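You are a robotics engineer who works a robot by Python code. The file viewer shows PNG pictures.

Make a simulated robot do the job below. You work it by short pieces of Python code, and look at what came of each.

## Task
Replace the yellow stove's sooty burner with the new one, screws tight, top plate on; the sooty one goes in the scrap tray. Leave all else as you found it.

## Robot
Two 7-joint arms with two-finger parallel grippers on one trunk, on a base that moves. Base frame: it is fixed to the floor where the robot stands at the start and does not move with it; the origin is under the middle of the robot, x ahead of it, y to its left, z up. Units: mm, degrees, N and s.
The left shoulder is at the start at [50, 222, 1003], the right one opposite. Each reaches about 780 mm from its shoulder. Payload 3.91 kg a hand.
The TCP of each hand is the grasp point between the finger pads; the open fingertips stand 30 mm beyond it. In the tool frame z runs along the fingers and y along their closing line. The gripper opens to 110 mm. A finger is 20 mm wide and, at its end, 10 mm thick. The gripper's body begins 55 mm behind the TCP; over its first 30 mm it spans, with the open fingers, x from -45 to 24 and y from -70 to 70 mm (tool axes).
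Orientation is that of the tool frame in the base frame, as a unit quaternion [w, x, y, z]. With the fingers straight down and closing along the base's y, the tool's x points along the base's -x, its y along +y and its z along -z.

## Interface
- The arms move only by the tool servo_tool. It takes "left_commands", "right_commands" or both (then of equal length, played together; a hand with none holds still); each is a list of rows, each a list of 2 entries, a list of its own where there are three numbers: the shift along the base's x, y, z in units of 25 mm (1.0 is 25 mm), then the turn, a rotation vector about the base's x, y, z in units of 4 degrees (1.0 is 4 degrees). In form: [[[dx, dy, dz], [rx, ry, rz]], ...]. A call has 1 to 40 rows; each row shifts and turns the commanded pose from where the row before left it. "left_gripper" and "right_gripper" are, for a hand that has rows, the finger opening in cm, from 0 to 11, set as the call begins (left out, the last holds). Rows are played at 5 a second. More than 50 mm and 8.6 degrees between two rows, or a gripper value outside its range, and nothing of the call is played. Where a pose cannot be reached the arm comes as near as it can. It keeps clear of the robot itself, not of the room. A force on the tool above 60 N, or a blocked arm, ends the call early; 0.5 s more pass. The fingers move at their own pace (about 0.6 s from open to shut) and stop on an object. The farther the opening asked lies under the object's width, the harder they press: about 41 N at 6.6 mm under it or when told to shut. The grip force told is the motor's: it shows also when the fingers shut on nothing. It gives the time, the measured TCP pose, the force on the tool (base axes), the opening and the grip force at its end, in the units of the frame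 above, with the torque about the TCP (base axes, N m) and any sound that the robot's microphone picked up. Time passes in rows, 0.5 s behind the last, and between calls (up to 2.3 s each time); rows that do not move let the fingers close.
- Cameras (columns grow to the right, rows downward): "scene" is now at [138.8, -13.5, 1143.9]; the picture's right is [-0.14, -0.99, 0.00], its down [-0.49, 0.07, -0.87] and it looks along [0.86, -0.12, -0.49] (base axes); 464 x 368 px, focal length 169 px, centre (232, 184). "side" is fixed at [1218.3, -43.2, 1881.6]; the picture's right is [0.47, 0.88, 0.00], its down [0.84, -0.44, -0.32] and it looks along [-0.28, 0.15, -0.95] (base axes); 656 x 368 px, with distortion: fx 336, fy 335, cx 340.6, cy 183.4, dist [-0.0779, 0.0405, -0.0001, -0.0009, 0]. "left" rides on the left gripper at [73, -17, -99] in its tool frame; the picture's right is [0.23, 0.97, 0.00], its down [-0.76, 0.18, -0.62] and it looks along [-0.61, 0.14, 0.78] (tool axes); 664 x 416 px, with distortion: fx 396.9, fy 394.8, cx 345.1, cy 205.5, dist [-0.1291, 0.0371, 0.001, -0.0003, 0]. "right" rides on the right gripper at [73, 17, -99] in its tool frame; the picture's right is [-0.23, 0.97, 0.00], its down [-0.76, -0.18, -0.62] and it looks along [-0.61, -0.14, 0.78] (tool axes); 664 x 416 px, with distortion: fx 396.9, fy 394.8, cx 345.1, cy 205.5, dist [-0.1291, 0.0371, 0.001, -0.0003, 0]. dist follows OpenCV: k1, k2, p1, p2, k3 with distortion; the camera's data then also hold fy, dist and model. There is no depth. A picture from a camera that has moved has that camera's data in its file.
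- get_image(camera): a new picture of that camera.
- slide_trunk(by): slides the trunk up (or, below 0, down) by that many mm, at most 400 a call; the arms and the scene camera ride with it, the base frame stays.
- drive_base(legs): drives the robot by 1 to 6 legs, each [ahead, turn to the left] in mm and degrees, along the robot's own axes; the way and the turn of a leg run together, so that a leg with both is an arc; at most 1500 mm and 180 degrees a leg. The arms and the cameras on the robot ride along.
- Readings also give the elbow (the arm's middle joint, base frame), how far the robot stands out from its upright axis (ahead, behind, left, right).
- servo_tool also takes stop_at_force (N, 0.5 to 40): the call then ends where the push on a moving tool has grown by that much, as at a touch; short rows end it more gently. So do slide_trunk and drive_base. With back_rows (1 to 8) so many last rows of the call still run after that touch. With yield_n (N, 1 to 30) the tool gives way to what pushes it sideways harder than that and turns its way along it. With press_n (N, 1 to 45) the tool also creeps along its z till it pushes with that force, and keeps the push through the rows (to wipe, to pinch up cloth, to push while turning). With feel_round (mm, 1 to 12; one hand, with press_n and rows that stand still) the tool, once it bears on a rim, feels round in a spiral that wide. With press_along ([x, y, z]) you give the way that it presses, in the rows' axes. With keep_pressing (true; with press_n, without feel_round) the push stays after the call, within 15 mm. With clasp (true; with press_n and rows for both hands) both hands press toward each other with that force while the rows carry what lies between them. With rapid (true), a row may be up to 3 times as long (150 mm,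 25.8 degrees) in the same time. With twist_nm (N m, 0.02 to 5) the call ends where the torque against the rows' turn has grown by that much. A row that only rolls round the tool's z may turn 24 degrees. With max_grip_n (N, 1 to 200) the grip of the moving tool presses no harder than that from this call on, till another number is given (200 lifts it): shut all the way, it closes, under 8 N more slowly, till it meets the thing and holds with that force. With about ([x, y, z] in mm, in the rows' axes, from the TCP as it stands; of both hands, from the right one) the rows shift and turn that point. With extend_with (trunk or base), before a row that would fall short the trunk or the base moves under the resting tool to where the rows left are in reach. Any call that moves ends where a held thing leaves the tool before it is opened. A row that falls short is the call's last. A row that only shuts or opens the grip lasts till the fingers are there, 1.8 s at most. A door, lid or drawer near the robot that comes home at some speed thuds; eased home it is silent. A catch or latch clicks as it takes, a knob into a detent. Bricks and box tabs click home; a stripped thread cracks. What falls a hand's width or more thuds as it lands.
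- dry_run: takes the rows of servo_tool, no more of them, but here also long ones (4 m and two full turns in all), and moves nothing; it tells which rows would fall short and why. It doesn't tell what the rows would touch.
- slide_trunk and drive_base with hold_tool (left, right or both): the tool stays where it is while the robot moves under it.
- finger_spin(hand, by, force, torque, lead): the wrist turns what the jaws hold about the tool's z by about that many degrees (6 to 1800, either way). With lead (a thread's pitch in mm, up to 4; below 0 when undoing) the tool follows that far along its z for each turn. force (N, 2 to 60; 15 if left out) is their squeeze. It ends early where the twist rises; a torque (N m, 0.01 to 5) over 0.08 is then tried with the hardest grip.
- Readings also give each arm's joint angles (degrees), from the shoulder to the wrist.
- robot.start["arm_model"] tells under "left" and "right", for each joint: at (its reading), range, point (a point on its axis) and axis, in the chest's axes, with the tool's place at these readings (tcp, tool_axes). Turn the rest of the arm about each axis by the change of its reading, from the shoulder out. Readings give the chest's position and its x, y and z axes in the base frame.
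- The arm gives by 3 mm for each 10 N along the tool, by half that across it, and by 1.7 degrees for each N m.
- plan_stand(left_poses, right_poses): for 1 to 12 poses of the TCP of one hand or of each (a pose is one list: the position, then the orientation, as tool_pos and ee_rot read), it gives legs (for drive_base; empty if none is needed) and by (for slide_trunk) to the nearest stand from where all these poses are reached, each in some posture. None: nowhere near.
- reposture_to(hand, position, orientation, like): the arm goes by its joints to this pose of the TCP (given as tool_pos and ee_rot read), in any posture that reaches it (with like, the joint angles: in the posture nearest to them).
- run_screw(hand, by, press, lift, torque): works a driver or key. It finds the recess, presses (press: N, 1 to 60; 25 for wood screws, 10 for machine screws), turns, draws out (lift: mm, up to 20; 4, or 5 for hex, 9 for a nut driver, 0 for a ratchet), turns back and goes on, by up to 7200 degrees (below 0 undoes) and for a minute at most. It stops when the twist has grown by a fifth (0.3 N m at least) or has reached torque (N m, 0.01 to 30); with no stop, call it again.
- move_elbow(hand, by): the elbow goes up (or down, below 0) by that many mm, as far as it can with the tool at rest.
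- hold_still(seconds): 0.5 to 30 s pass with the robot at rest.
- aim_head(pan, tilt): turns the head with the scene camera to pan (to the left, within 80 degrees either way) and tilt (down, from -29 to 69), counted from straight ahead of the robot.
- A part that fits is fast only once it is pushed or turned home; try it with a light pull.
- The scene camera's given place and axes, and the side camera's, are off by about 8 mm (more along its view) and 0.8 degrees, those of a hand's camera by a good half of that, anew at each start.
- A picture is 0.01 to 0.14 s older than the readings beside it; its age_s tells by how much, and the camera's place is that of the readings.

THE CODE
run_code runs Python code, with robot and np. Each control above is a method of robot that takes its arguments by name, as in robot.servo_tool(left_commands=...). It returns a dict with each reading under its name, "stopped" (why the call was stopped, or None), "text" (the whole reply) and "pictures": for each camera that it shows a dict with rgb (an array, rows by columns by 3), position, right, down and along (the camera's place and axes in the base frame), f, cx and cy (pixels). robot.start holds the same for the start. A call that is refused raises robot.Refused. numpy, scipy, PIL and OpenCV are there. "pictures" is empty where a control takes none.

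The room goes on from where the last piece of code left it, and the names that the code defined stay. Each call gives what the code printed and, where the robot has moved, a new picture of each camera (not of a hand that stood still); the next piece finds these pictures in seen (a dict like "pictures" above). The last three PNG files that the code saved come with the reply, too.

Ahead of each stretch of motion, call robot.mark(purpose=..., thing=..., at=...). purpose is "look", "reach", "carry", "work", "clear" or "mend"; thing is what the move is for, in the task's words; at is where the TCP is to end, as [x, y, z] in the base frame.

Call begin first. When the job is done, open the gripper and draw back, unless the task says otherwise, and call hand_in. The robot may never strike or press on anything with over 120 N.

Request:
begin()

```text
The code runs in /workdir/runs/start0.
time_s: 0.0
left_tool_pos: [383.6, 124.2, 1030.2]
left_ee_rot: [-0.001, 0.0, 1.0, 0.0]
left_ft_force: [-0.7, -0.3, -0.6]
left_torque: [0.03, 0.0, 0.0]
left_gripper_width: 110.0
left_grip_force: 0.0
left_joint angles: [110.3, 33.2, -73.5, 99.2, -67.1, 113.3, -106.6]
left_elbow: [291.6, 369.8, 1097.1]
right_tool_pos: [364.6, -170.9, 1002.2]
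right_ee_rot: [0.001, 0.0, 1.0, 0.0]
right_ft_force: [-1.2, 0.3, -0.1]
right_torque: [0.03, -0.03, 0.0]
right_gripper_width: 109.9
right_grip_force: 0.0
right_joint angles: [103.3, 43.2, -68.0, 109.5, -68.8, 115.2, -107.0]
right_elbow: [270.9, -412.9, 1061.9]
trunk travel left (down, up): [-245.0, 237.0]
robot x, y, heading: [-5.5, 1.5, 0.1]
stands out: [429.0, 293.0, 436.0, 481.0]
chest position: [0.0, -0.8, 1003.7]
chest axes: [[1.0, 0.0, 0.0], [0.0, 1.0, 0.0], [0.0, 0.0, 1.0]]
head pan, tilt: [-7.8, 29.6]
at 0 s; pictures: scene, right, left, side
```

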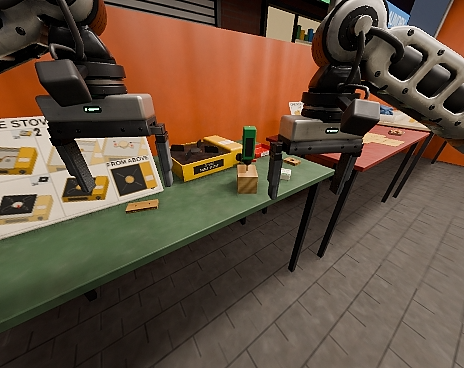

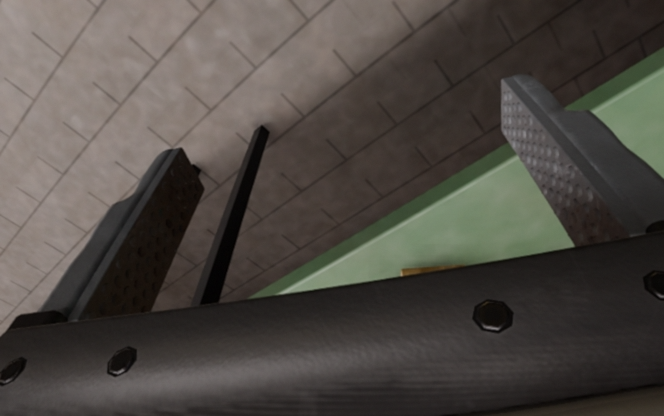

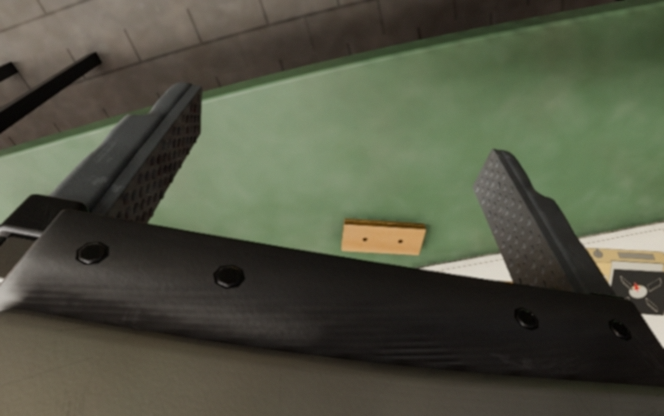

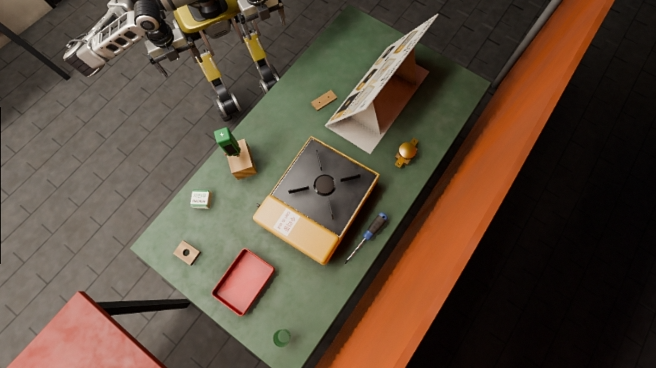

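```python
from PIL import Image
import cv2, json
print(robot.start.keys())
P=robot.start['pictures']
for k,v in P.items():
    print(k,{a:b for a,b in v.items() if a!='rgb'})
def up(p,box,s,name):
    im=Image.fromarray(p['rgb']) 
    if box: im=im.crop(box)
    im=im.resize((int(im.width*s),int(im.height*s)),Image.LANCZOS); im.save(name)
up(P['scene'],(0,90,340,250),4,'a.png')
up(P['side'],(150,60,460,368),4,'b.png')
print(robot.start['arm_model'])
```

```text
dict_keys(['stopped', 'text', 'time_s', 'left_tool_pos', 'left_ee_rot', 'left_ft_force', 'left_torque', 'left_gripper_width', 'left_grip_force', 'left_joint angles', 'left_elbow', 'right_tool_pos', 'right_ee_rot', 'right_ft_force', 'right_torque', 'right_gripper_width', 'right_grip_force', 'right_joint angles', 'right_elbow', 'trunk travel left (down, up)', 'robot x, y, heading', 'stands out', 'chest position', 'chest axes', 'head pan, tilt', 'pictures', 'arm_model'])
scene {'position': array([ 138.8,  -13.5, 1143.9]), 'right': array([-0.1356, -0.9908,  0.    ]), 'down': array([-0.4898,  0.067 , -0.8692]), 'along': array([ 0.8612, -0.1178, -0.4944]), 'f': 169.3, 'cx': 232.0, 'cy': 184.0, 'age_s': 0.097}
right {'position': array([ 291.2, -155. , 1101. ]), 'right': array([0.2275, 0.9737, 0.0012]), 'down': array([ 0.7619, -0.1788,  0.6226]), 'along': array([ 0.6065, -0.1406, -0.7825]), 'f': 396.9, 'cx': 345.1, 'cy': 205.5, 'fy': 394.8, 'dist': array([-0.1291,  0.0371,  0.001 , -0.0003,  0.    ]), 'model': 'radial', 'age_s': 0.094}
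left {'position': array([ 310.9,  107.6, 1127.7]), 'right': array([-2.299e-01,  9.732e-01,  8.000e-04]), 'down': array([0.7612, 0.1792, 0.6233]), 'along': array([ 0.6064,  0.1439, -0.7821]), 'f': 396.9, 'cx': 345.1, 'cy': 205.5, 'fy': 394.8, 'dist': array([-0.1291,  0.0371,  0.001 , -0.0003,  0.    ]), 'model': 'radial', 'age_s': 0.093}
side {'position': array([1218.3,  -43.2, 1881.6]), 'right': array([0.4658, 0.8849, 0.    ]), 'down': array([ 0.8393, -0.4419, -0.3167]), 'along': array([-0.2802,  0.1475, -0.9485]), 'f': 336.0, 'cx': 340.6, 'cy': 183.4, 'fy': 335.0, 'dist': array([-0.0779,  0.0405, -0.0001, -0.0009,  0.    ]), 'model': 'radial', 'age_s': 0.074}
{'left': {'at': [110.29, 33.2, -73.51, 99.19, -67.09, 113.34, -106.63], 'range': [[-66.0, 170.0], [-23.0, 147.0], [-147.0, 147.0], [2.0, 144.0], [-164.0, 164.0], [-115.0, 115.0], [-172.0, 172.0]], 'point': [[50.0, 157.8, 0.0], [50.0, 222.2, 0.0], [120.1, 271.1, 25.9], [291.4, 369.2, 95.3], [332.5, 296.4, 139.0], [384.1, 124.1, 216.6], [384.2, 124.1, 161.6]], 'axis': [[0.0, -1.0, 0.0], [-0.3468, 0.0, 0.9379], [-0.7848, -0.5476, -0.2902], [0.4783, -0.2375, -0.8454], [-0.2637, 0.8794, -0.3963], [0.9578, 0.2875, 0.0006], [-0.0006, 0.0, 1.0]], 'slides': [False, False, False, False, False, False, False], 'tcp': [384.3, 124.1, 26.6], 'tool_axes': [[-1.0, -0.0014, -0.0006], [-0.0014, 1.0, 0.0], [0.0006, 0.0, -1.0]]}, 'right': {'at': [103.26, 43.23, -68.02, 109.49, -68.77, 115.16, -107.04], 'range': [[-66.0, 170.0], [-23.0, 147.0], [-147.0, 147.0], [2.0, 144.0], [-164.0, 164.0], [-115.0, 115.0], [-172.0, 172.0]], 'point': [[50.0, -157.8, 0.0], [50.0, -222.2, 0.0], [113.3, -283.4, 14.9], [271.7, -412.6, 59.9], [313.1, -341.2, 105.7], [365.0, -171.8, 188.9], [365.0, -171.8, 133.9]], 'axis': [[0.0, -1.0, 0.0], [0.2294, 0.0, -0.9733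], [0.7091, -0.685, 0.1671], [-0.4623, -0.2727, 0.8437], [0.2653, 0.8654, 0.4251], [-0.9561, 0.2931, 0.0001], [-0.0001, 0.0, -1.0]], 'slides': [False, False, False, False, False, False, False], 'tcp': [365.0, -171.8, -1.1], 'tool_axes': [[-1.0, 0.0, 0.0001], [0.0, 1.0, 0.0], [-0.0001, 0.0, -1.0]]}}
at 0 s; pictures: a.png, b.png
```

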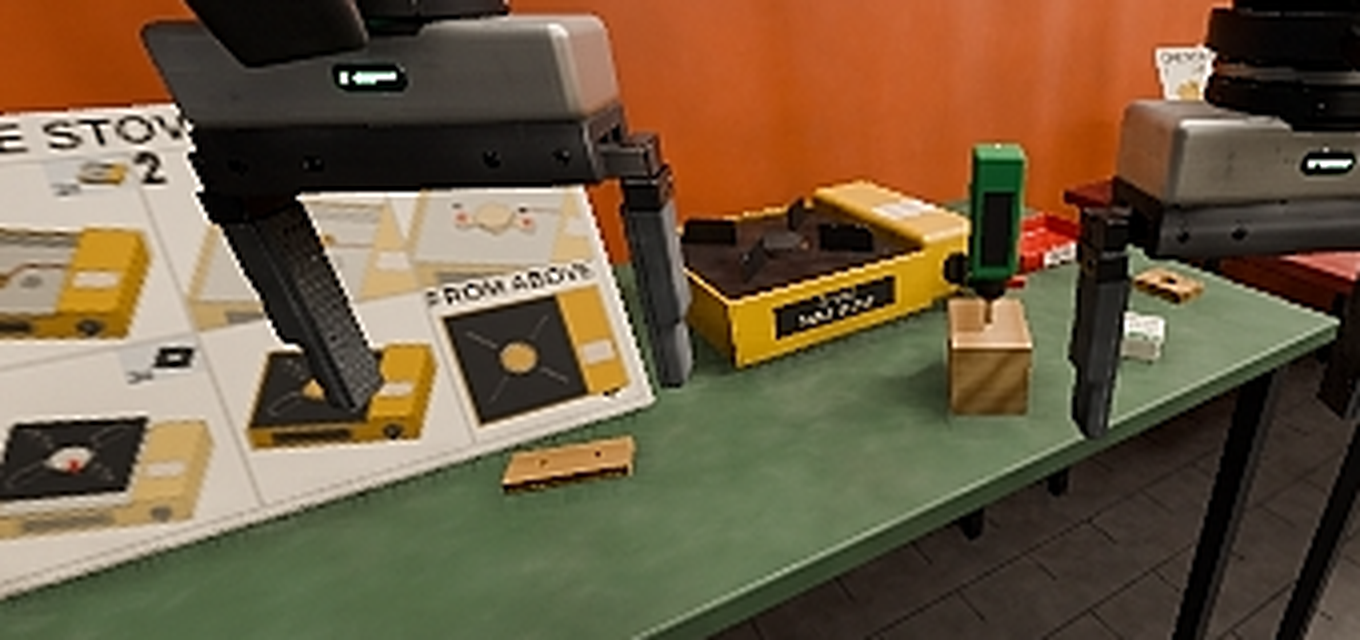

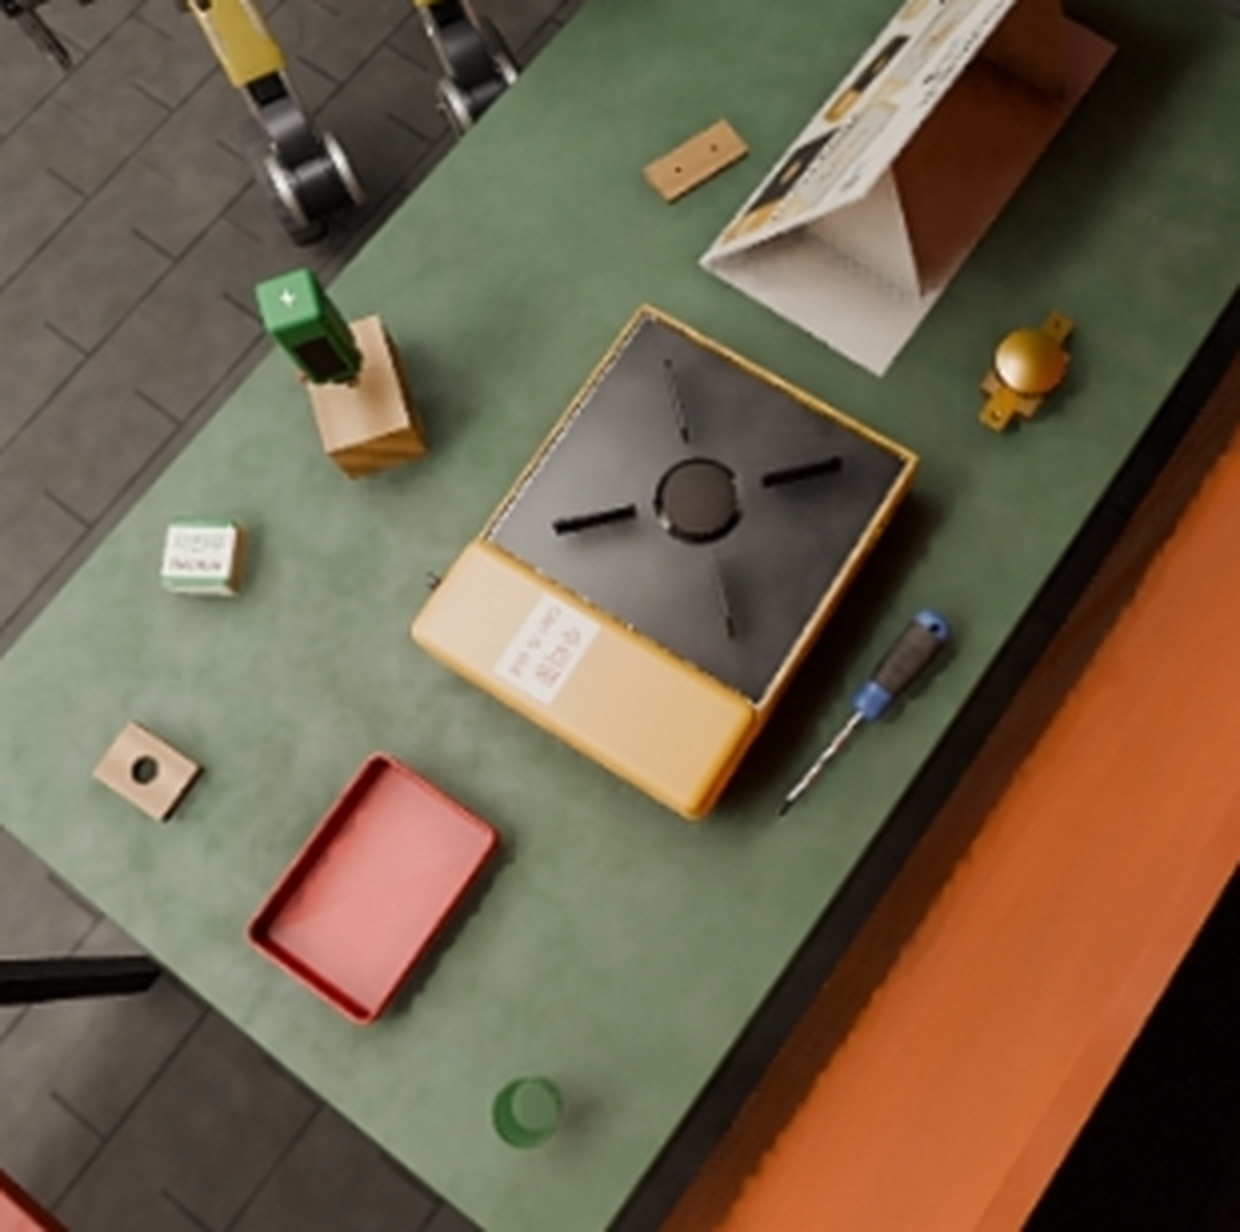

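```python
from scipy.spatial.transform import Rotation as Rot
np.set_printoptions(precision=1,suppress=True)
def ray(p,u,v):
    fx=p['f'];fy=p.get('fy',fx)
    if 'dist' in p:
        K=np.array([[fx,0,p['cx']],[0,fy,p['cy']],[0,0,1]])
        xy=cv2.undistortPointsIter(np.array([[[u,v]]],float),K,np.array(p['dist'],float),None,None,(3,100,1e-9))[0,0]
    else: xy=[(u-p['cx'])/fx,(v-p['cy'])/fy]
    d=xy[0]*np.array(p['right'])+xy[1]*np.array(p['down'])+np.array(p['along'])
    return np.array(p['position'],float),d/np.linalg.norm(d)
def onz(p,u,v,z):
    o,d=ray(p,u,v); return o+d*(z-o[2])/d[2]
def proj(p,X):
    d=np.array(X,float)-p['position']; x=d@p['right']/(d@p['along']); y=d@p['down']/(d@p['along'])
    if 'dist' in p:
        k1,k2,p1,p2,k3=p['dist']; r=x*x+y*y; s=1+k1*r+k2*r*r+k3*r**3
        x,y=x*s+2*p1*x*y+p2*(r+2*x*x), y*s+p1*(r+2*y*y)+2*p2*x*y
    return np.array([p['cx']+p['f']*x,p['cy']+p.get('fy',p['f'])*y])
def tri(*obs):
    A=np.zeros((3,3));b=np.zeros(3);R=[]
    for p,u,v in obs:
        o,d=ray(p,u,v);M=np.eye(3)-np.outer(d,d);A+=M;b+=M@o;R.append((o,M))
    X=np.linalg.solve(A,b)
    return X,[round(float(np.linalg.norm(M@(X-o))),1) for o,M in R]
sc=P['scene'];sd=P['side']
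A=lambda u,v:(sc,u/4-.5,90+v/4-.5)
B=lambda u,v:(sd,150+u/4-.5,60+v/4-.5)
print('table corner',tri(A(1338,322),(sd,131,248)))
print('stove corner top',tri(A(735,303),B(645,307)))
print('driver top',tri(A(998,148),B(288,297)))
print('screw rest',tri(A(570,457),B(695,160),(P['left'],383,240)))
print('poster corner',tri(A(655,403),B(700,263)))
print('hole block',tri(A(1168,281),B(145,769)))
print('burner',tri(A(781,240),B(697,498)))
print('box',tri(A(1143,320),B(200,555)))
```

```text
table corner (array([ 782.4, -578.7,  812.2]), [0.2, 0.2])
stove corner top (array([738.9,  93.5, 894.5]), [6.4, 6.4])
driver top (array([ 681.3, -140.9, 1037.1]), [1.1, 1.1])
screw rest (array([592. , 211.4, 826.7]), [10.1, 3.8, 9.1])
poster corner (array([688.1, 167.2, 822.8]), [5.2, 5.2])
hole block (array([ 883. , -414.2,  832.5]), [0.2, 0.2])
burner (array([905.9,  58.1, 898.8]), [4.6, 4.6])
box (array([ 743.3, -314.4,  847.9]), [4.6, 4.6])
at 0 s; pictures: none, as the robot has not moved
```

```python
zt=815
for n,(u,v) in dict(c1=(131,248),c2=(349,6),c3=(492,83),e=(275,367),e2=(305,362)).items(): print(n,onz(sd,u,v,zt))
for n,(u,v,z) in dict(s1=(645,307,890),s2=(917,458,890),s3=(757,715,890),s4=(482,540,890),s5=(412,630,900),s6=(695,820,900),new=(1030,360,860),ear1=(1057,325,835),ear2=(996,413,835),tray=(375,885,825),t1=(380,752,835),t2=(500,835,835),t3=(367,1025,835),t4=(245,935,835),cup=(528,1112,850),blue=(930,625,825),bt=(783,812,820),p1=(700,263,815),p2=(880,373,815),p3=(1115,47,815),drv=(288,297,1037),rest=(695,160,825),hb=(145,769,830),box=(200,555,845)).items(): print(n,onz(*B(u,v),z))
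```

```text
c1 [ 783.6 -577.1  815. ]
c2 [228.7 517.7 815. ]
c3 [814.3 821.3 815. ]
e [1310.6 -305.2  815. ]
e2 [1338.4 -222.4  815. ]
s1 [735.6 100.6 890. ]
s2 [953.6 231.7 890. ]
s3 [1074.5   26.3  890. ]
s4 [855.9 -98.7 890. ]
s5 [ 899.6 -173.7  900. ]
s6 [1122.4  -48.8  900. ]
new [913.9 367.1 860. ]
ear1 [889.  415.3 835. ]
ear2 [934.9 326.1 835. ]
tray [1046.  -288.4  825. ]
t1 [ 956.5 -243.2  835. ]
t2 [1057.3 -186.1  835. ]
t3 [1137.6 -331.1  835. ]
t4 [1036.4 -388.4  835. ]
cup [1245.8 -247.7  850. ]
blue [1065.7  187.7  825. ]
bt [1140.9   13.9  820. ]
p1 [682.7 174.  815. ]
p2 [850.6 263.3 815. ]
p3 [658.1 630.9 815. ]
drv [ 681.6 -139.8 1037. ]
rest [591.3 215.7 825. ]
hb [ 882.1 -415.2  830. ]
box [ 744.  -310.6  845. ]
at 0 s; pictures: none, as the robot has not moved
```

```python
robot.mark(purpose="look",thing="instruction card",at=[384,124,1030])
r=robot.aim_head(pan=15,tilt=22)
print(r['text'])
p=robot.get_image(camera='scene')
print(p.keys())
p=p['pictures']['scene']
up(p,(0,90,300,300),4,'a.png')
```

```text
time_s: 1.3
left_tool_pos: [383.6, 124.2, 1030.2]
left_ee_rot: [-0.001, 0.0, 1.0, 0.0]
left_ft_force: [0.0, 0.8, 0.5]
left_torque: [0.0, -0.02, 0.01]
left_gripper_width: 110.0
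left_grip_force: 0.0
left_joint angles: [110.3, 33.2, -73.5, 99.2, -67.1, 113.3, -106.6]
left_elbow: [291.6, 369.8, 1097.1]
right_tool_pos: [364.6, -170.9, 1002.2]
right_ee_rot: [0.001, 0.0, 1.0, 0.0]
right_ft_force: [0.1, 0.3, 0.7]
right_torque: [0.02, 0.0, 0.01]
right_gripper_width: 109.9
right_grip_force: 0.0
right_joint angles: [103.3, 43.2, -68.0, 109.5, -68.8, 115.2, -107.0]
right_elbow: [270.9, -412.9, 1061.9]
trunk travel left (down, up): [-245.0, 237.0]
robot x, y, heading: [-5.5, 1.5, 0.1]
stands out: [429.0, 293.0, 436.0, 481.0]
chest position: [0.0, -0.8, 1003.7]
chest axes: [[1.0, 0.0, 0.0], [0.0, 1.0, 0.0], [0.0, 0.0, 1.0]]
head pan, tilt: [14.9, 21.9]
dict_keys(['stopped', 'text', 'taken', 'pictures'])
at 1 s; pictures: scene, side, a.png
```

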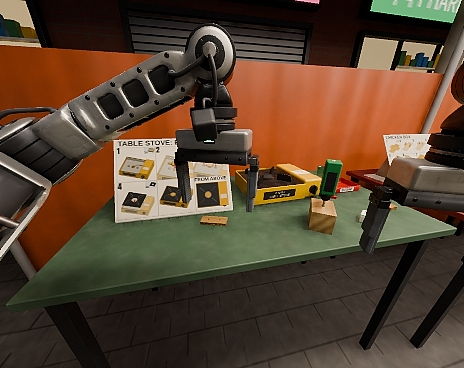

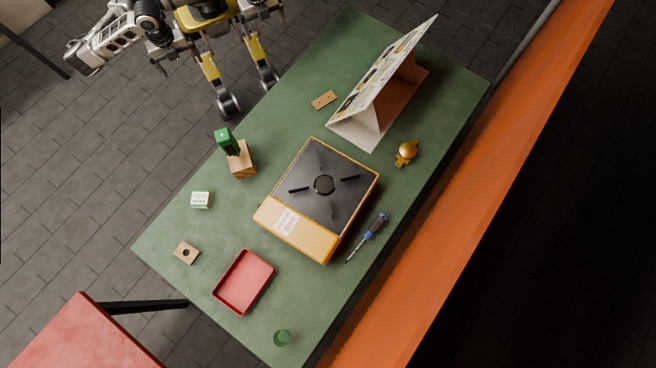

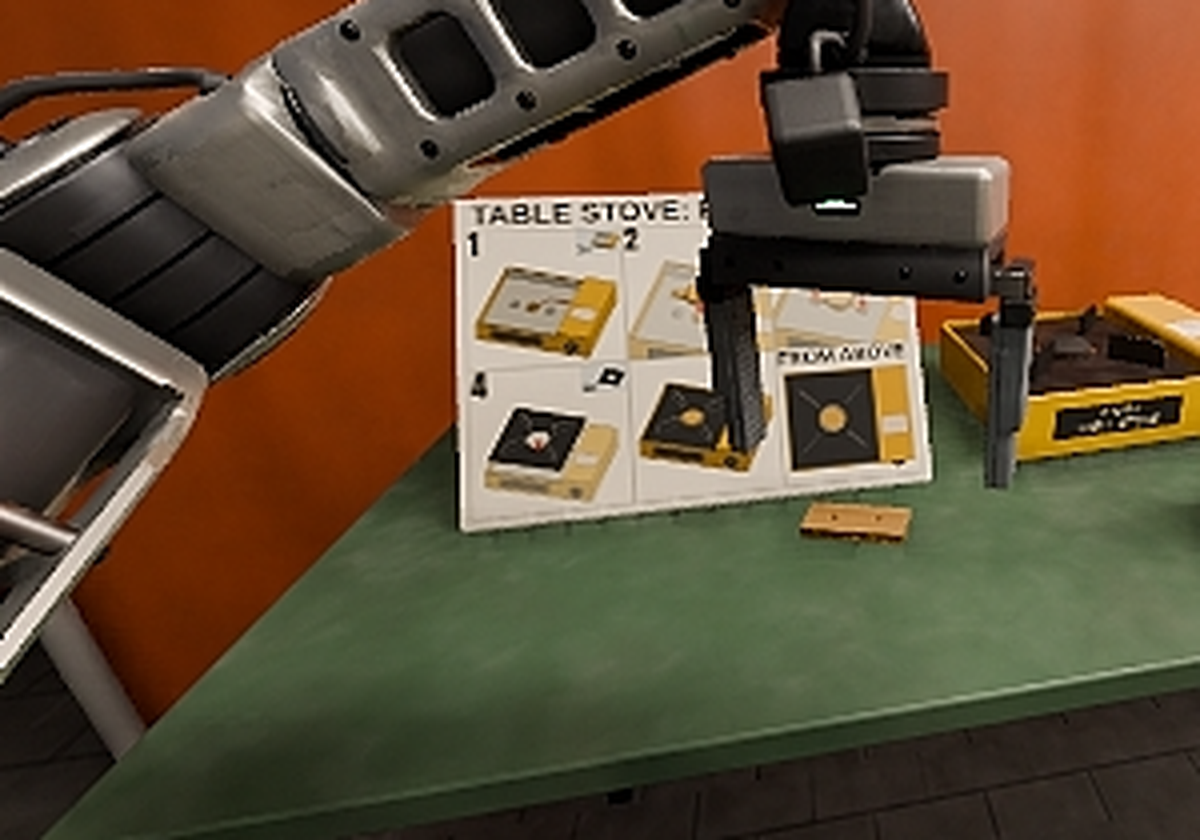

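```python
sc2=p
th=np.radians(27);U=np.array([np.cos(th),np.sin(th),0]);V=np.array([-np.sin(th),np.cos(th),0]);Z=np.array([0,0,1.])
uv=lambda X:np.array([np.dot(X,U),np.dot(X,V),X[2]])
W=lambda u,v,z:u*U+v*V+z*Z
A2=lambda u,v:(sc2,u/4-.5,90+v/4-.5)
for n,o in dict(ridgeL=(A2(455,200),(sd,437,15)),posterR=(A2(932,480),B(700,263)),rest=(A2(857,518),B(695,160)),c2=((sc2,6,304),(sd,349,6)),c1=((sc2,458,230),(sd,131,248)),s1=(A2(1022,385),B(645,307)),s2=(A2(942,322),B(917,458))).items():
    X,e=tri(*o);print(n,X,uv(X),e)
print('wheel',onz(sd,227,105,80),onz(sd,268,78,80))
up(sd,(50,0,330,140),5,'a.png')
up(sd,(370,120,440,185),14,'b.png')
up(sc2,(290,150,350,240),10,'c.png')
def Rdown(yaw,lean=0,roll=0):
    # yaw: heading of tool -x ; lean: fingers tilt forward along heading
    return Rot.from_euler('z',yaw,degrees=True)*Rot.from_euler('y',-lean,degrees=True)*Rot.from_euler('z',roll,degrees=True)*Rot.from_euler('y',180,degrees=True)
def q(R): x=R.as_quat(); return [float(x[3]),float(x[0]),float(x[1]),float(x[2])]
def Rq(a): return Rot.from_quat([a[1],a[2],a[3],a[0]])
pose=lambda X,R:[float(a) for a in X]+q(R)
try:
    print(robot.plan_stand(left_poses=[pose([914,367,860],Rdown(27)),pose([905,58,890],Rdown(27))])['text'])
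    print(robot.plan_stand(left_poses=[pose([905,58,890],Rdown(27))],right_poses=[pose([905,58,1030],Rdown(27)),pose([681,-140,1030],Rdown(27))])['text'])
except Exception as e: print(e)
```

```text
ridgeL [ 633.6  602.5 1080. ] [ 838.   249.2 1080. ] [2.0, 2.0]
posterR [687.5 171.2 824. ] [ 690.3 -159.6  824. ] [0.9, 0.9]
rest [596.1 213.  832.6] [627.8 -80.9 832.6] [0.8, 0.8]
c2 [236.1 512.3 818.7] [443.  349.2 818.7] [3.7, 3.7]
c1 [ 780.8 -580.4  806.4] [ 432.2 -871.6  806.4] [1.0, 1.0]
s1 [744.4  96.8 907.9] [ 707.3 -251.7  907.9] [1.1, 1.1]
s2 [955.9 228.6 897.6] [ 955.5 -230.3  897.6] [1.0, 1.0]
wheel [ -97.9 -147.2   80. ] [-160.   158.5   80. ]
legs: [[375.0, 0.0], [0.0, -30.0]]
by: -100.0
legs: [[0.0, -26.6], [503.1, 0.0], [0.0, 56.6]]
by: 100.0
at 1 s; pictures: scene, side, a.png, b.png, c.png
```

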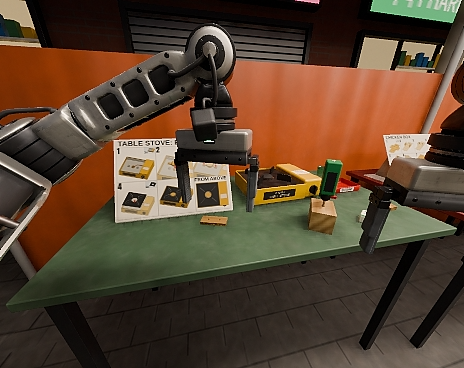

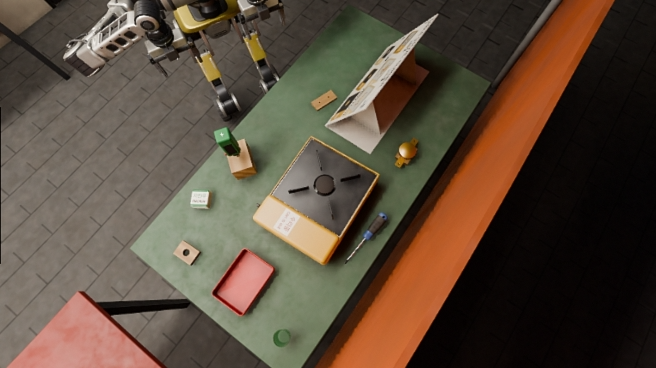

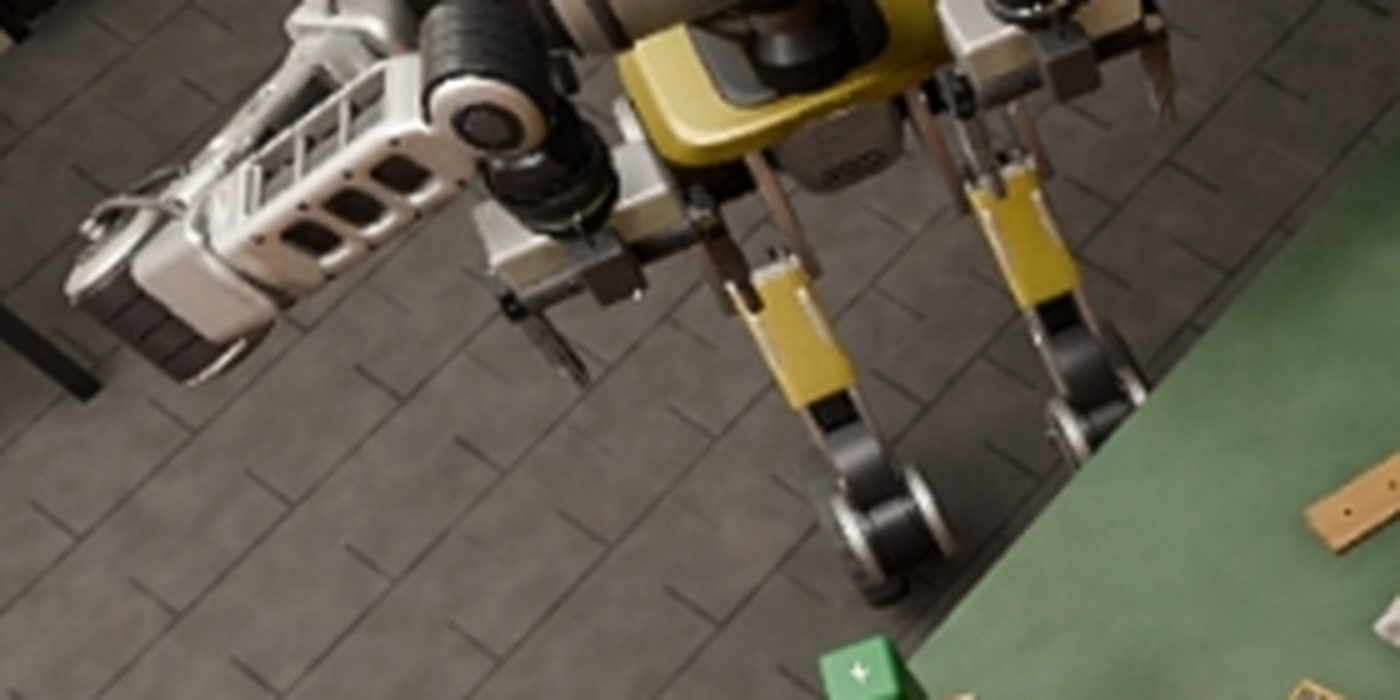

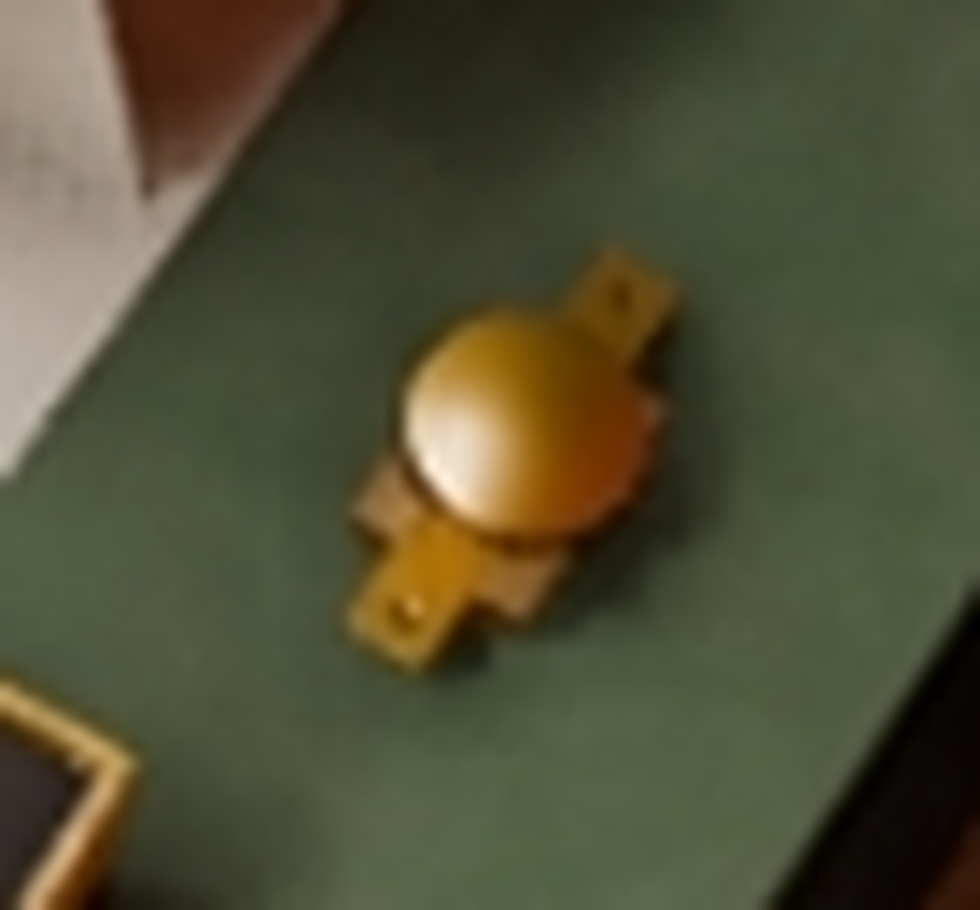

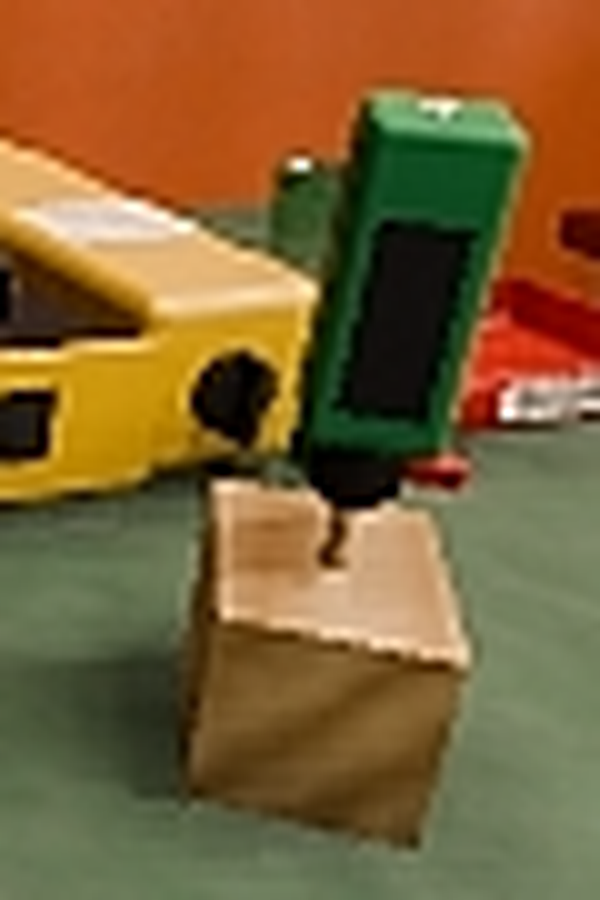

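```python
def endpose(legs,st=None):
    x,y,h=st if st is not None else (-5.5,1.5,.1)
    for a,t in legs:
        if abs(t)<1e-6: x+=a*np.cos(np.radians(h));y+=a*np.sin(np.radians(h))
        else:
            R=a/np.radians(t); x+=R*(np.sin(np.radians(h+t))-np.sin(np.radians(h))); y-=R*(np.cos(np.radians(h+t))-np.cos(np.radians(h)))
        h+=t
    return x,y,h
def ps(n,**k):
    try:
        r=robot.plan_stand(**k)
        if r.get('legs') is None: print(n,r['text']);return
        x,y,h=endpose(r['legs']);print(n,r['legs'],r['by'],'uv',uv([x,y,0])[:2],'rel',round(h-27))
    except Exception as e: print(n,e)
ps('R new',right_poses=[pose([914,367,870],Rdown(80))])
ps('L new',left_poses=[pose([914,367,870],Rdown(27))])
ps('R new+stove',right_poses=[pose([914,367,870],Rdown(80)),pose([905,58,1030],Rdown(60))])
ps('R all',right_poses=[pose([914,367,870],Rdown(80)),pose([905,58,1030],Rdown(60)),pose([681,-140,1030],Rdown(27)),pose([1046,-288,870],Rdown(0)),pose([591,215,1000],Rdown(60))])
ps('both',left_poses=[pose([905,58,900],Rdown(0))],right_poses=[pose([905,58,900],Rdown(60))])
ps('both far',left_poses=[pose(W(870,-359,900),Rdown(0))],right_poses=[pose(W(870,-359,900),Rdown(60))])
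ps('both farther',left_poses=[pose(W(950,-359,900),Rdown(0))],right_poses=[pose(W(950,-359,900),Rdown(60))])
for z in (80,300,500,700,900,1050): print(z,onz(sd,228,104,z),onz(sd,270,80,z),'yellow',onz(sd,186,32,z),'grey',onz(sd,216,38,z),onz(sd,230,32,z),'thigh top',onz(sd,204,56,z),onz(sd,250,36,z))
print(uv(onz(*B(892,165),1080)),uv(onz(sd,437,15,1080)))
```

```text
R new [[0.0, 26.6], [335.4, 0.0], [0.0, 63.4]] -100.0 uv [331.2   2.1] rel 63
L new [[375.0, 0.0], [0.0, -30.0]] -100.0 uv [ 330.2 -165.8] rel -57
R new+stove [[375.0, 0.0], [0.0, 90.0]] -100.0 uv [ 330.2 -165.8] rel 63
R all [[0.0, -18.4], [474.3, 0.0], [0.0, 108.4]] -100.0 uv [ 329.4 -333.3] rel 63
both [[0.0, -18.4], [474.3, 0.0], [0.0, 48.4]] -100.0 uv [ 329.4 -333.3] rel 3
both far legs: None
by: None
both farther legs: None
by: None
80 [-101.7 -139.1   80. ] [-139.8  163.7   80. ] yellow [-779.8 -189.3   80. ] grey [-628.9  -24.3   80. ] [-631.2   78.7   80. ] thigh top [-525.3 -147.7   80. ] [-532.6  186.3   80. ]
300 [  59.5 -127.3  300. ] [ 26.  138.4 300. ] yellow [-535.8 -171.5  300. ] grey [-403.4  -26.6  300. ] [-405.4   63.8  300. ] thigh top [-312.4 -134.9  300. ] [-318.8  158.2  300. ]
500 [ 206.1 -116.7  500. ] [176.8 115.4 500. ] yellow [-314.  -155.2  500. ] grey [-198.3  -28.7  500. ] [-200.    50.3  500. ] thigh top [-118.8 -123.3  500. ] [-124.4  132.8  500. ]
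700 [ 352.6 -106.1  700. ] [327.6  92.5 700. ] yellow [ -92.1 -139.   700. ] grey [  6.8 -30.8 700. ] [  5.3  36.7 700. ] thigh top [  74.8 -111.7  700. ] [ 70.  107.3 700. ]
900 [499.1 -95.4 900. ] [478.3  69.5 900. ] yellow [ 129.7 -122.8  900. ] grey [211.8 -32.9 900. ] [210.6  23.2 900. ] thigh top [ 268.3 -100.1  900. ] [264.3  81.8 900. ]
1050 [ 609.   -87.4 1050. ] [ 591.4   52.3 1050. ] yellow [ 296.  -110.6 1050. ] grey [ 365.6  -34.5 1050. ] [ 364.6   13.1 1050. ] thigh top [ 413.5  -91.4 1050. ] [ 410.1   62.7 1050. ]
[ 844.4 -125.4 1080. ] [ 837.2  252.  1080. ]
at 1 s; pictures: scene, side
```

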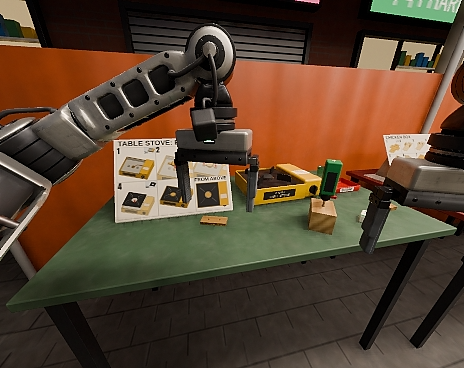

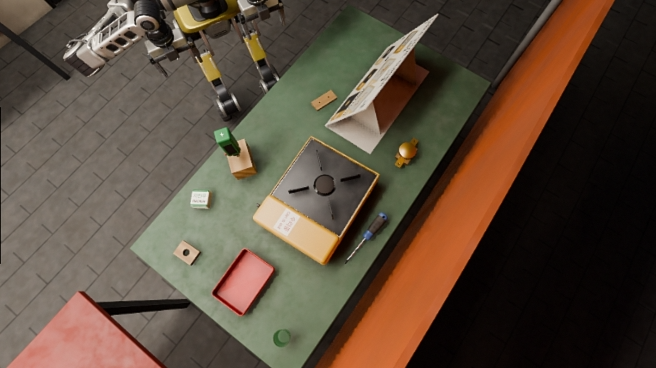

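```python
from scipy.optimize import least_squares
def f(a):
    x,y,h=endpose([[60,-55],[a[0],0],[a[1],74]]); return uv([x,y,0])[:2]-[278,-395]
a=least_squares(f,[150,330]).x
legs=[[60,-55],[float(a[0]),0],[float(a[1]),74]];print(legs,endpose(legs))
robot.mark(purpose="reach",thing="top plate",at=[750,20,1160])
r=robot.slide_trunk(by=130);print(r['stopped'],r['left_tool_pos'],r['right_tool_pos'])
r=robot.drive_base(legs=legs);print(r['text'])
r=robot.aim_head(pan=12,tilt=42)
```

```text
[[60, -55], [122.58230495792255, 0], [350.4580796575985, 74]] (np.float64(427.02606112148715), np.float64(-225.73821812681132), 19.1)
None [383.7, 124.0, 1158.9] [365.4, -171.6, 1131.5]
time_s: 10.4
left_tool_pos: [752.9, 29.2, 1159.9]
left_ee_rot: [0.0, -0.179, 0.984, 0.0]
left_ft_force: [0.5, -0.1, 0.2]
left_torque: [-0.01, 0.03, -0.02]
left_gripper_width: 110.0
left_grip_force: 0.1
left_joint angles: [110.1, 33.3, -73.3, 99.3, -67.2, 113.4, -106.5]
left_elbow: [578.4, 225.8, 1229.6]
right_tool_pos: [837.6, -255.7, 1131.8]
right_ee_rot: [-0.001, -0.179, 0.984, 0.001]
right_ft_force: [0.0, -0.1, 0.5]
right_torque: [0.01, 0.05, 0.0]
right_gripper_width: 109.9
right_grip_force: 0.0
right_joint angles: [103.2, 43.3, -68.0, 109.6, -68.8, 115.1, -107.0]
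right_elbow: [836.2, -514.8, 1192.4]
trunk travel left (down, up): [-376.0, 107.0]
robot x, y, heading: [436.4, -221.4, 20.4]
stands out: [429.0, 293.0, 436.0, 481.0]
chest position: [438.4, -222.6, 1132.7]
chest axes: [[0.9362, 0.3514, 0.0001], [-0.3514, 0.9362, 0.0001], [-0.0001, -0.0002, 1.0]]
head pan, tilt: [14.9, 21.9]
cut short: leg 3
at 12 s; pictures: scene, right, left, side
```

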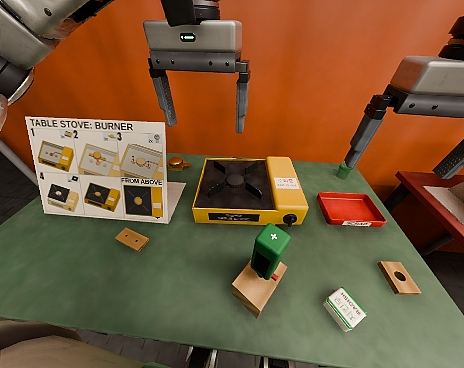

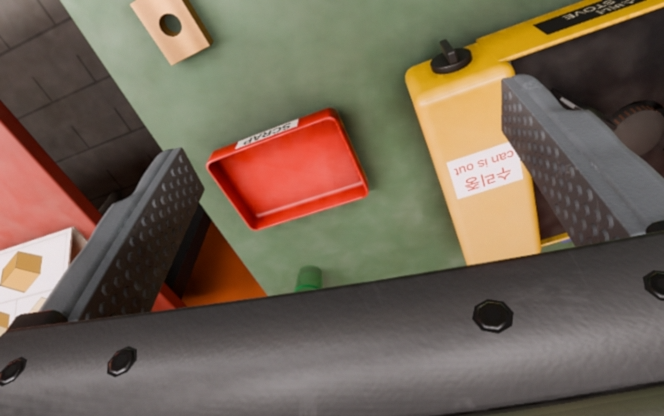

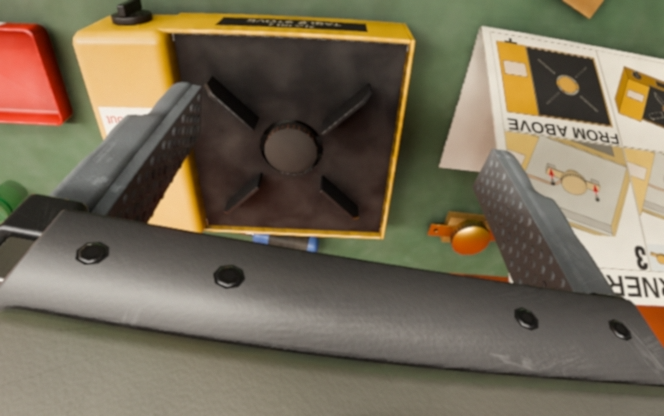

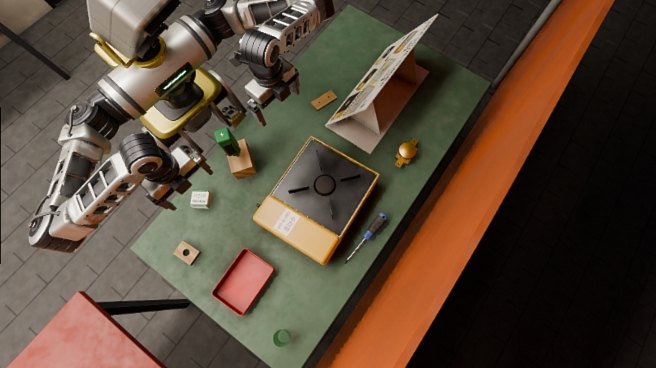

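```python
S1=dict(seen)
print(r['text'])
up(S1['scene'],(20,110,200,230),7,'a.png')
up(S1['scene'],(220,205,320,325),9,'b.png')
up(S1['side'],(80,0,300,200),5,'c.png')
```

```text
time_s: 11.6
left_tool_pos: [753.1, 29.6, 1159.8]
left_ee_rot: [0.0, -0.179, 0.984, 0.0]
left_ft_force: [-0.3, 0.3, -0.7]
left_torque: [0.0, -0.02, -0.02]
left_gripper_width: 110.0
left_grip_force: 0.0
left_joint angles: [110.1, 33.3, -73.3, 99.3, -67.2, 113.4, -106.5]
left_elbow: [578.4, 225.8, 1229.6]
right_tool_pos: [837.8, -255.3, 1131.8]
right_ee_rot: [-0.001, -0.179, 0.984, 0.001]
right_ft_force: [0.7, 0.7, -0.3]
right_torque: [0.0, 0.0, 0.0]
right_gripper_width: 109.9
right_grip_force: 0.1
right_joint angles: [103.2, 43.3, -68.0, 109.6, -68.8, 115.1, -107.0]
right_elbow: [836.2, -514.8, 1192.4]
trunk travel left (down, up): [-376.0, 107.0]
robot x, y, heading: [436.6, -221.4, 20.4]
stands out: [429.0, 293.0, 436.0, 481.0]
chest position: [438.7, -222.3, 1132.7]
chest axes: [[0.9361, 0.3517, 0.0], [-0.3517, 0.9361, 0.0], [0.0, 0.0, 1.0]]
head pan, tilt: [12.0, 41.9]
at 12 s; pictures: a.png, b.png, c.png
```

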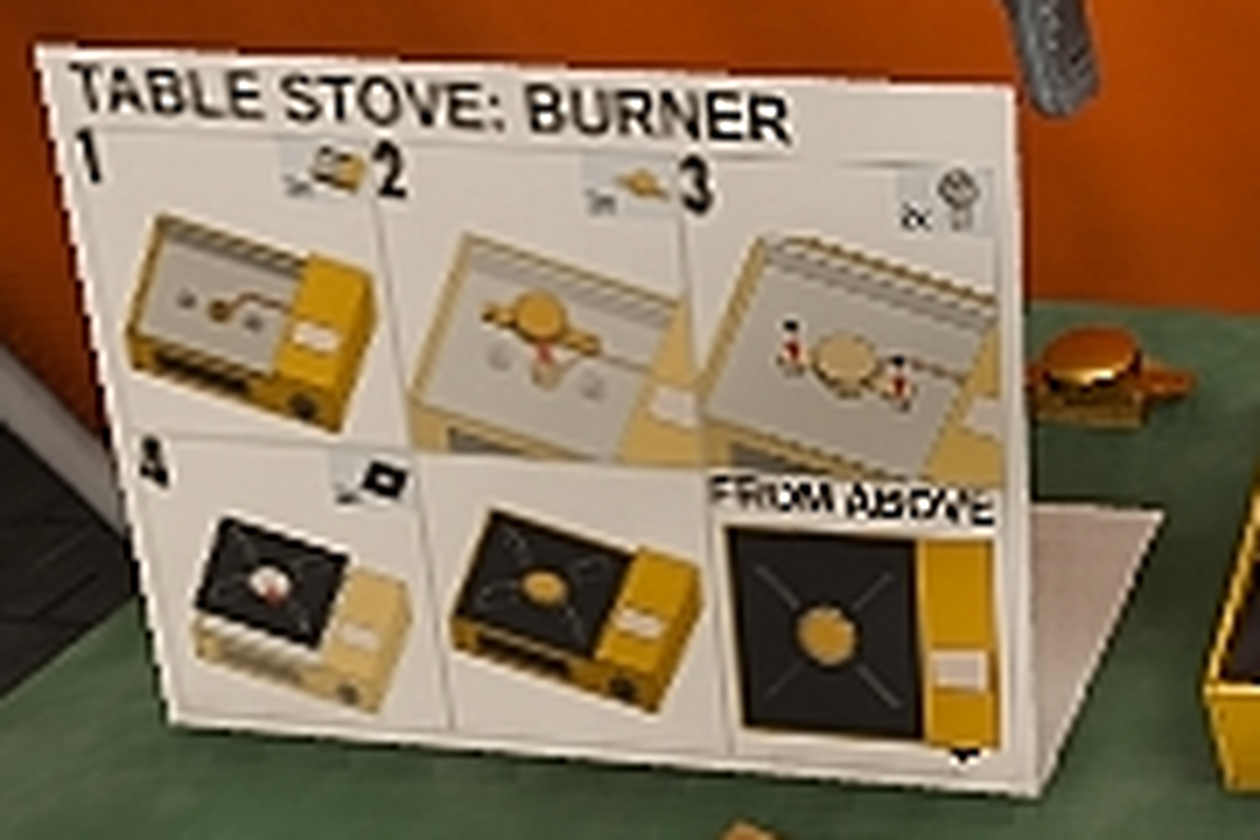

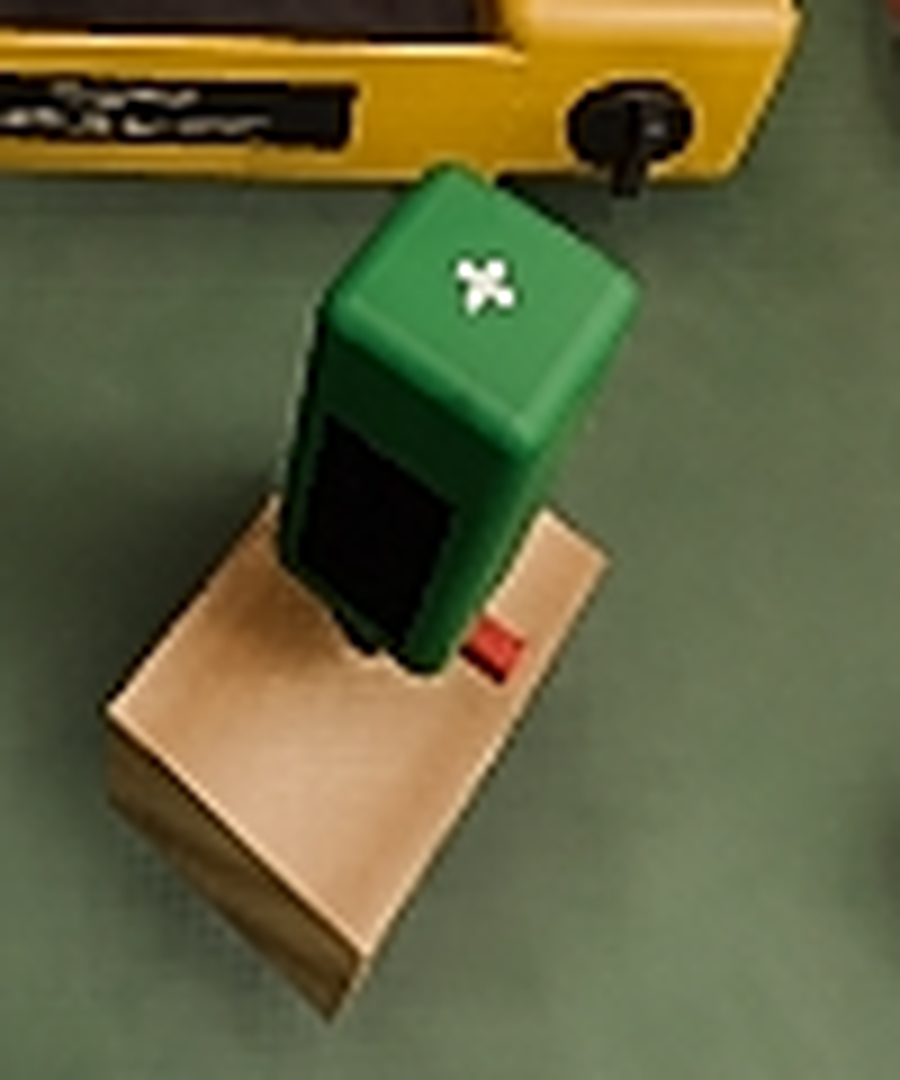

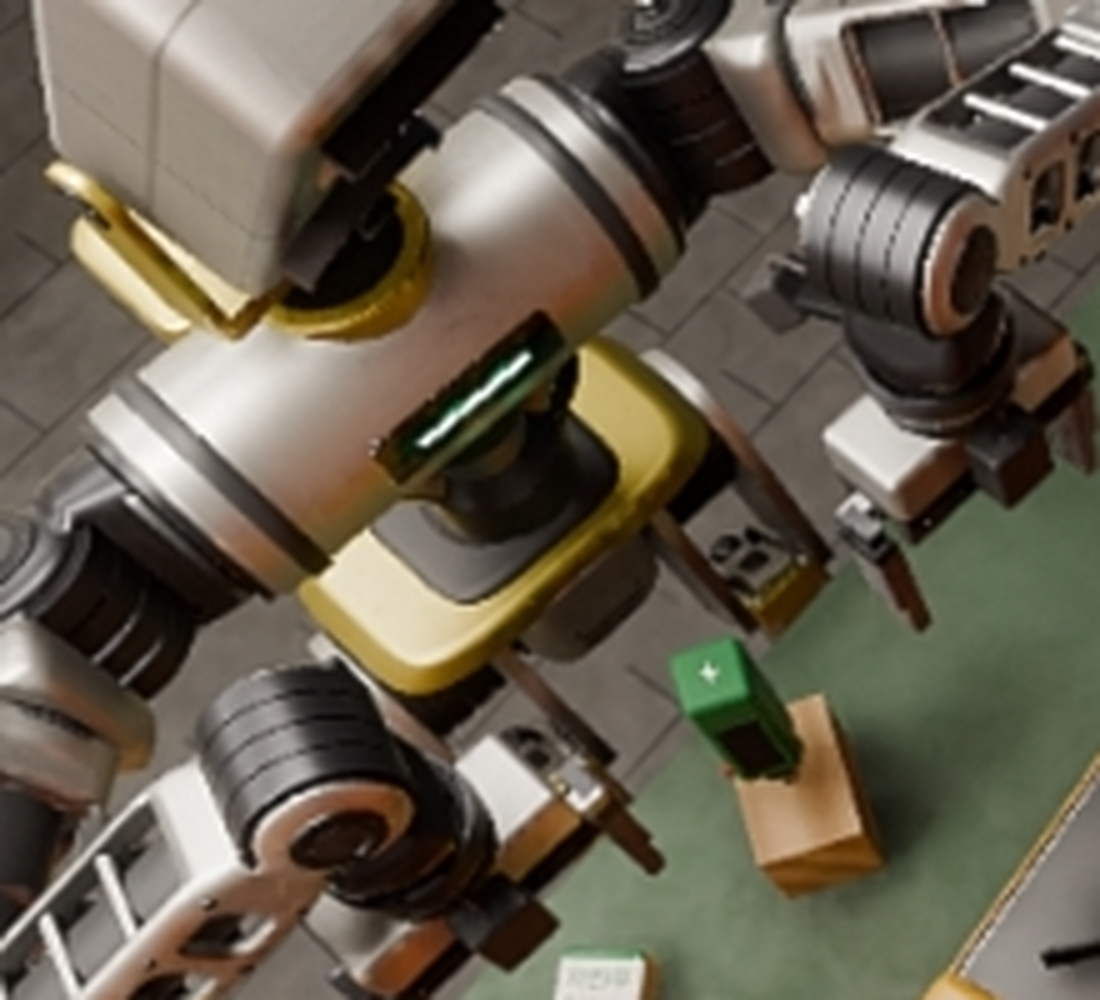

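```python
up(S1['left'],(150,10,430,250),5,'a.png')
up(S1['left'],(410,20,664,310),4,'b.png')
```

```text
at 12 s; pictures: a.png, b.png
```

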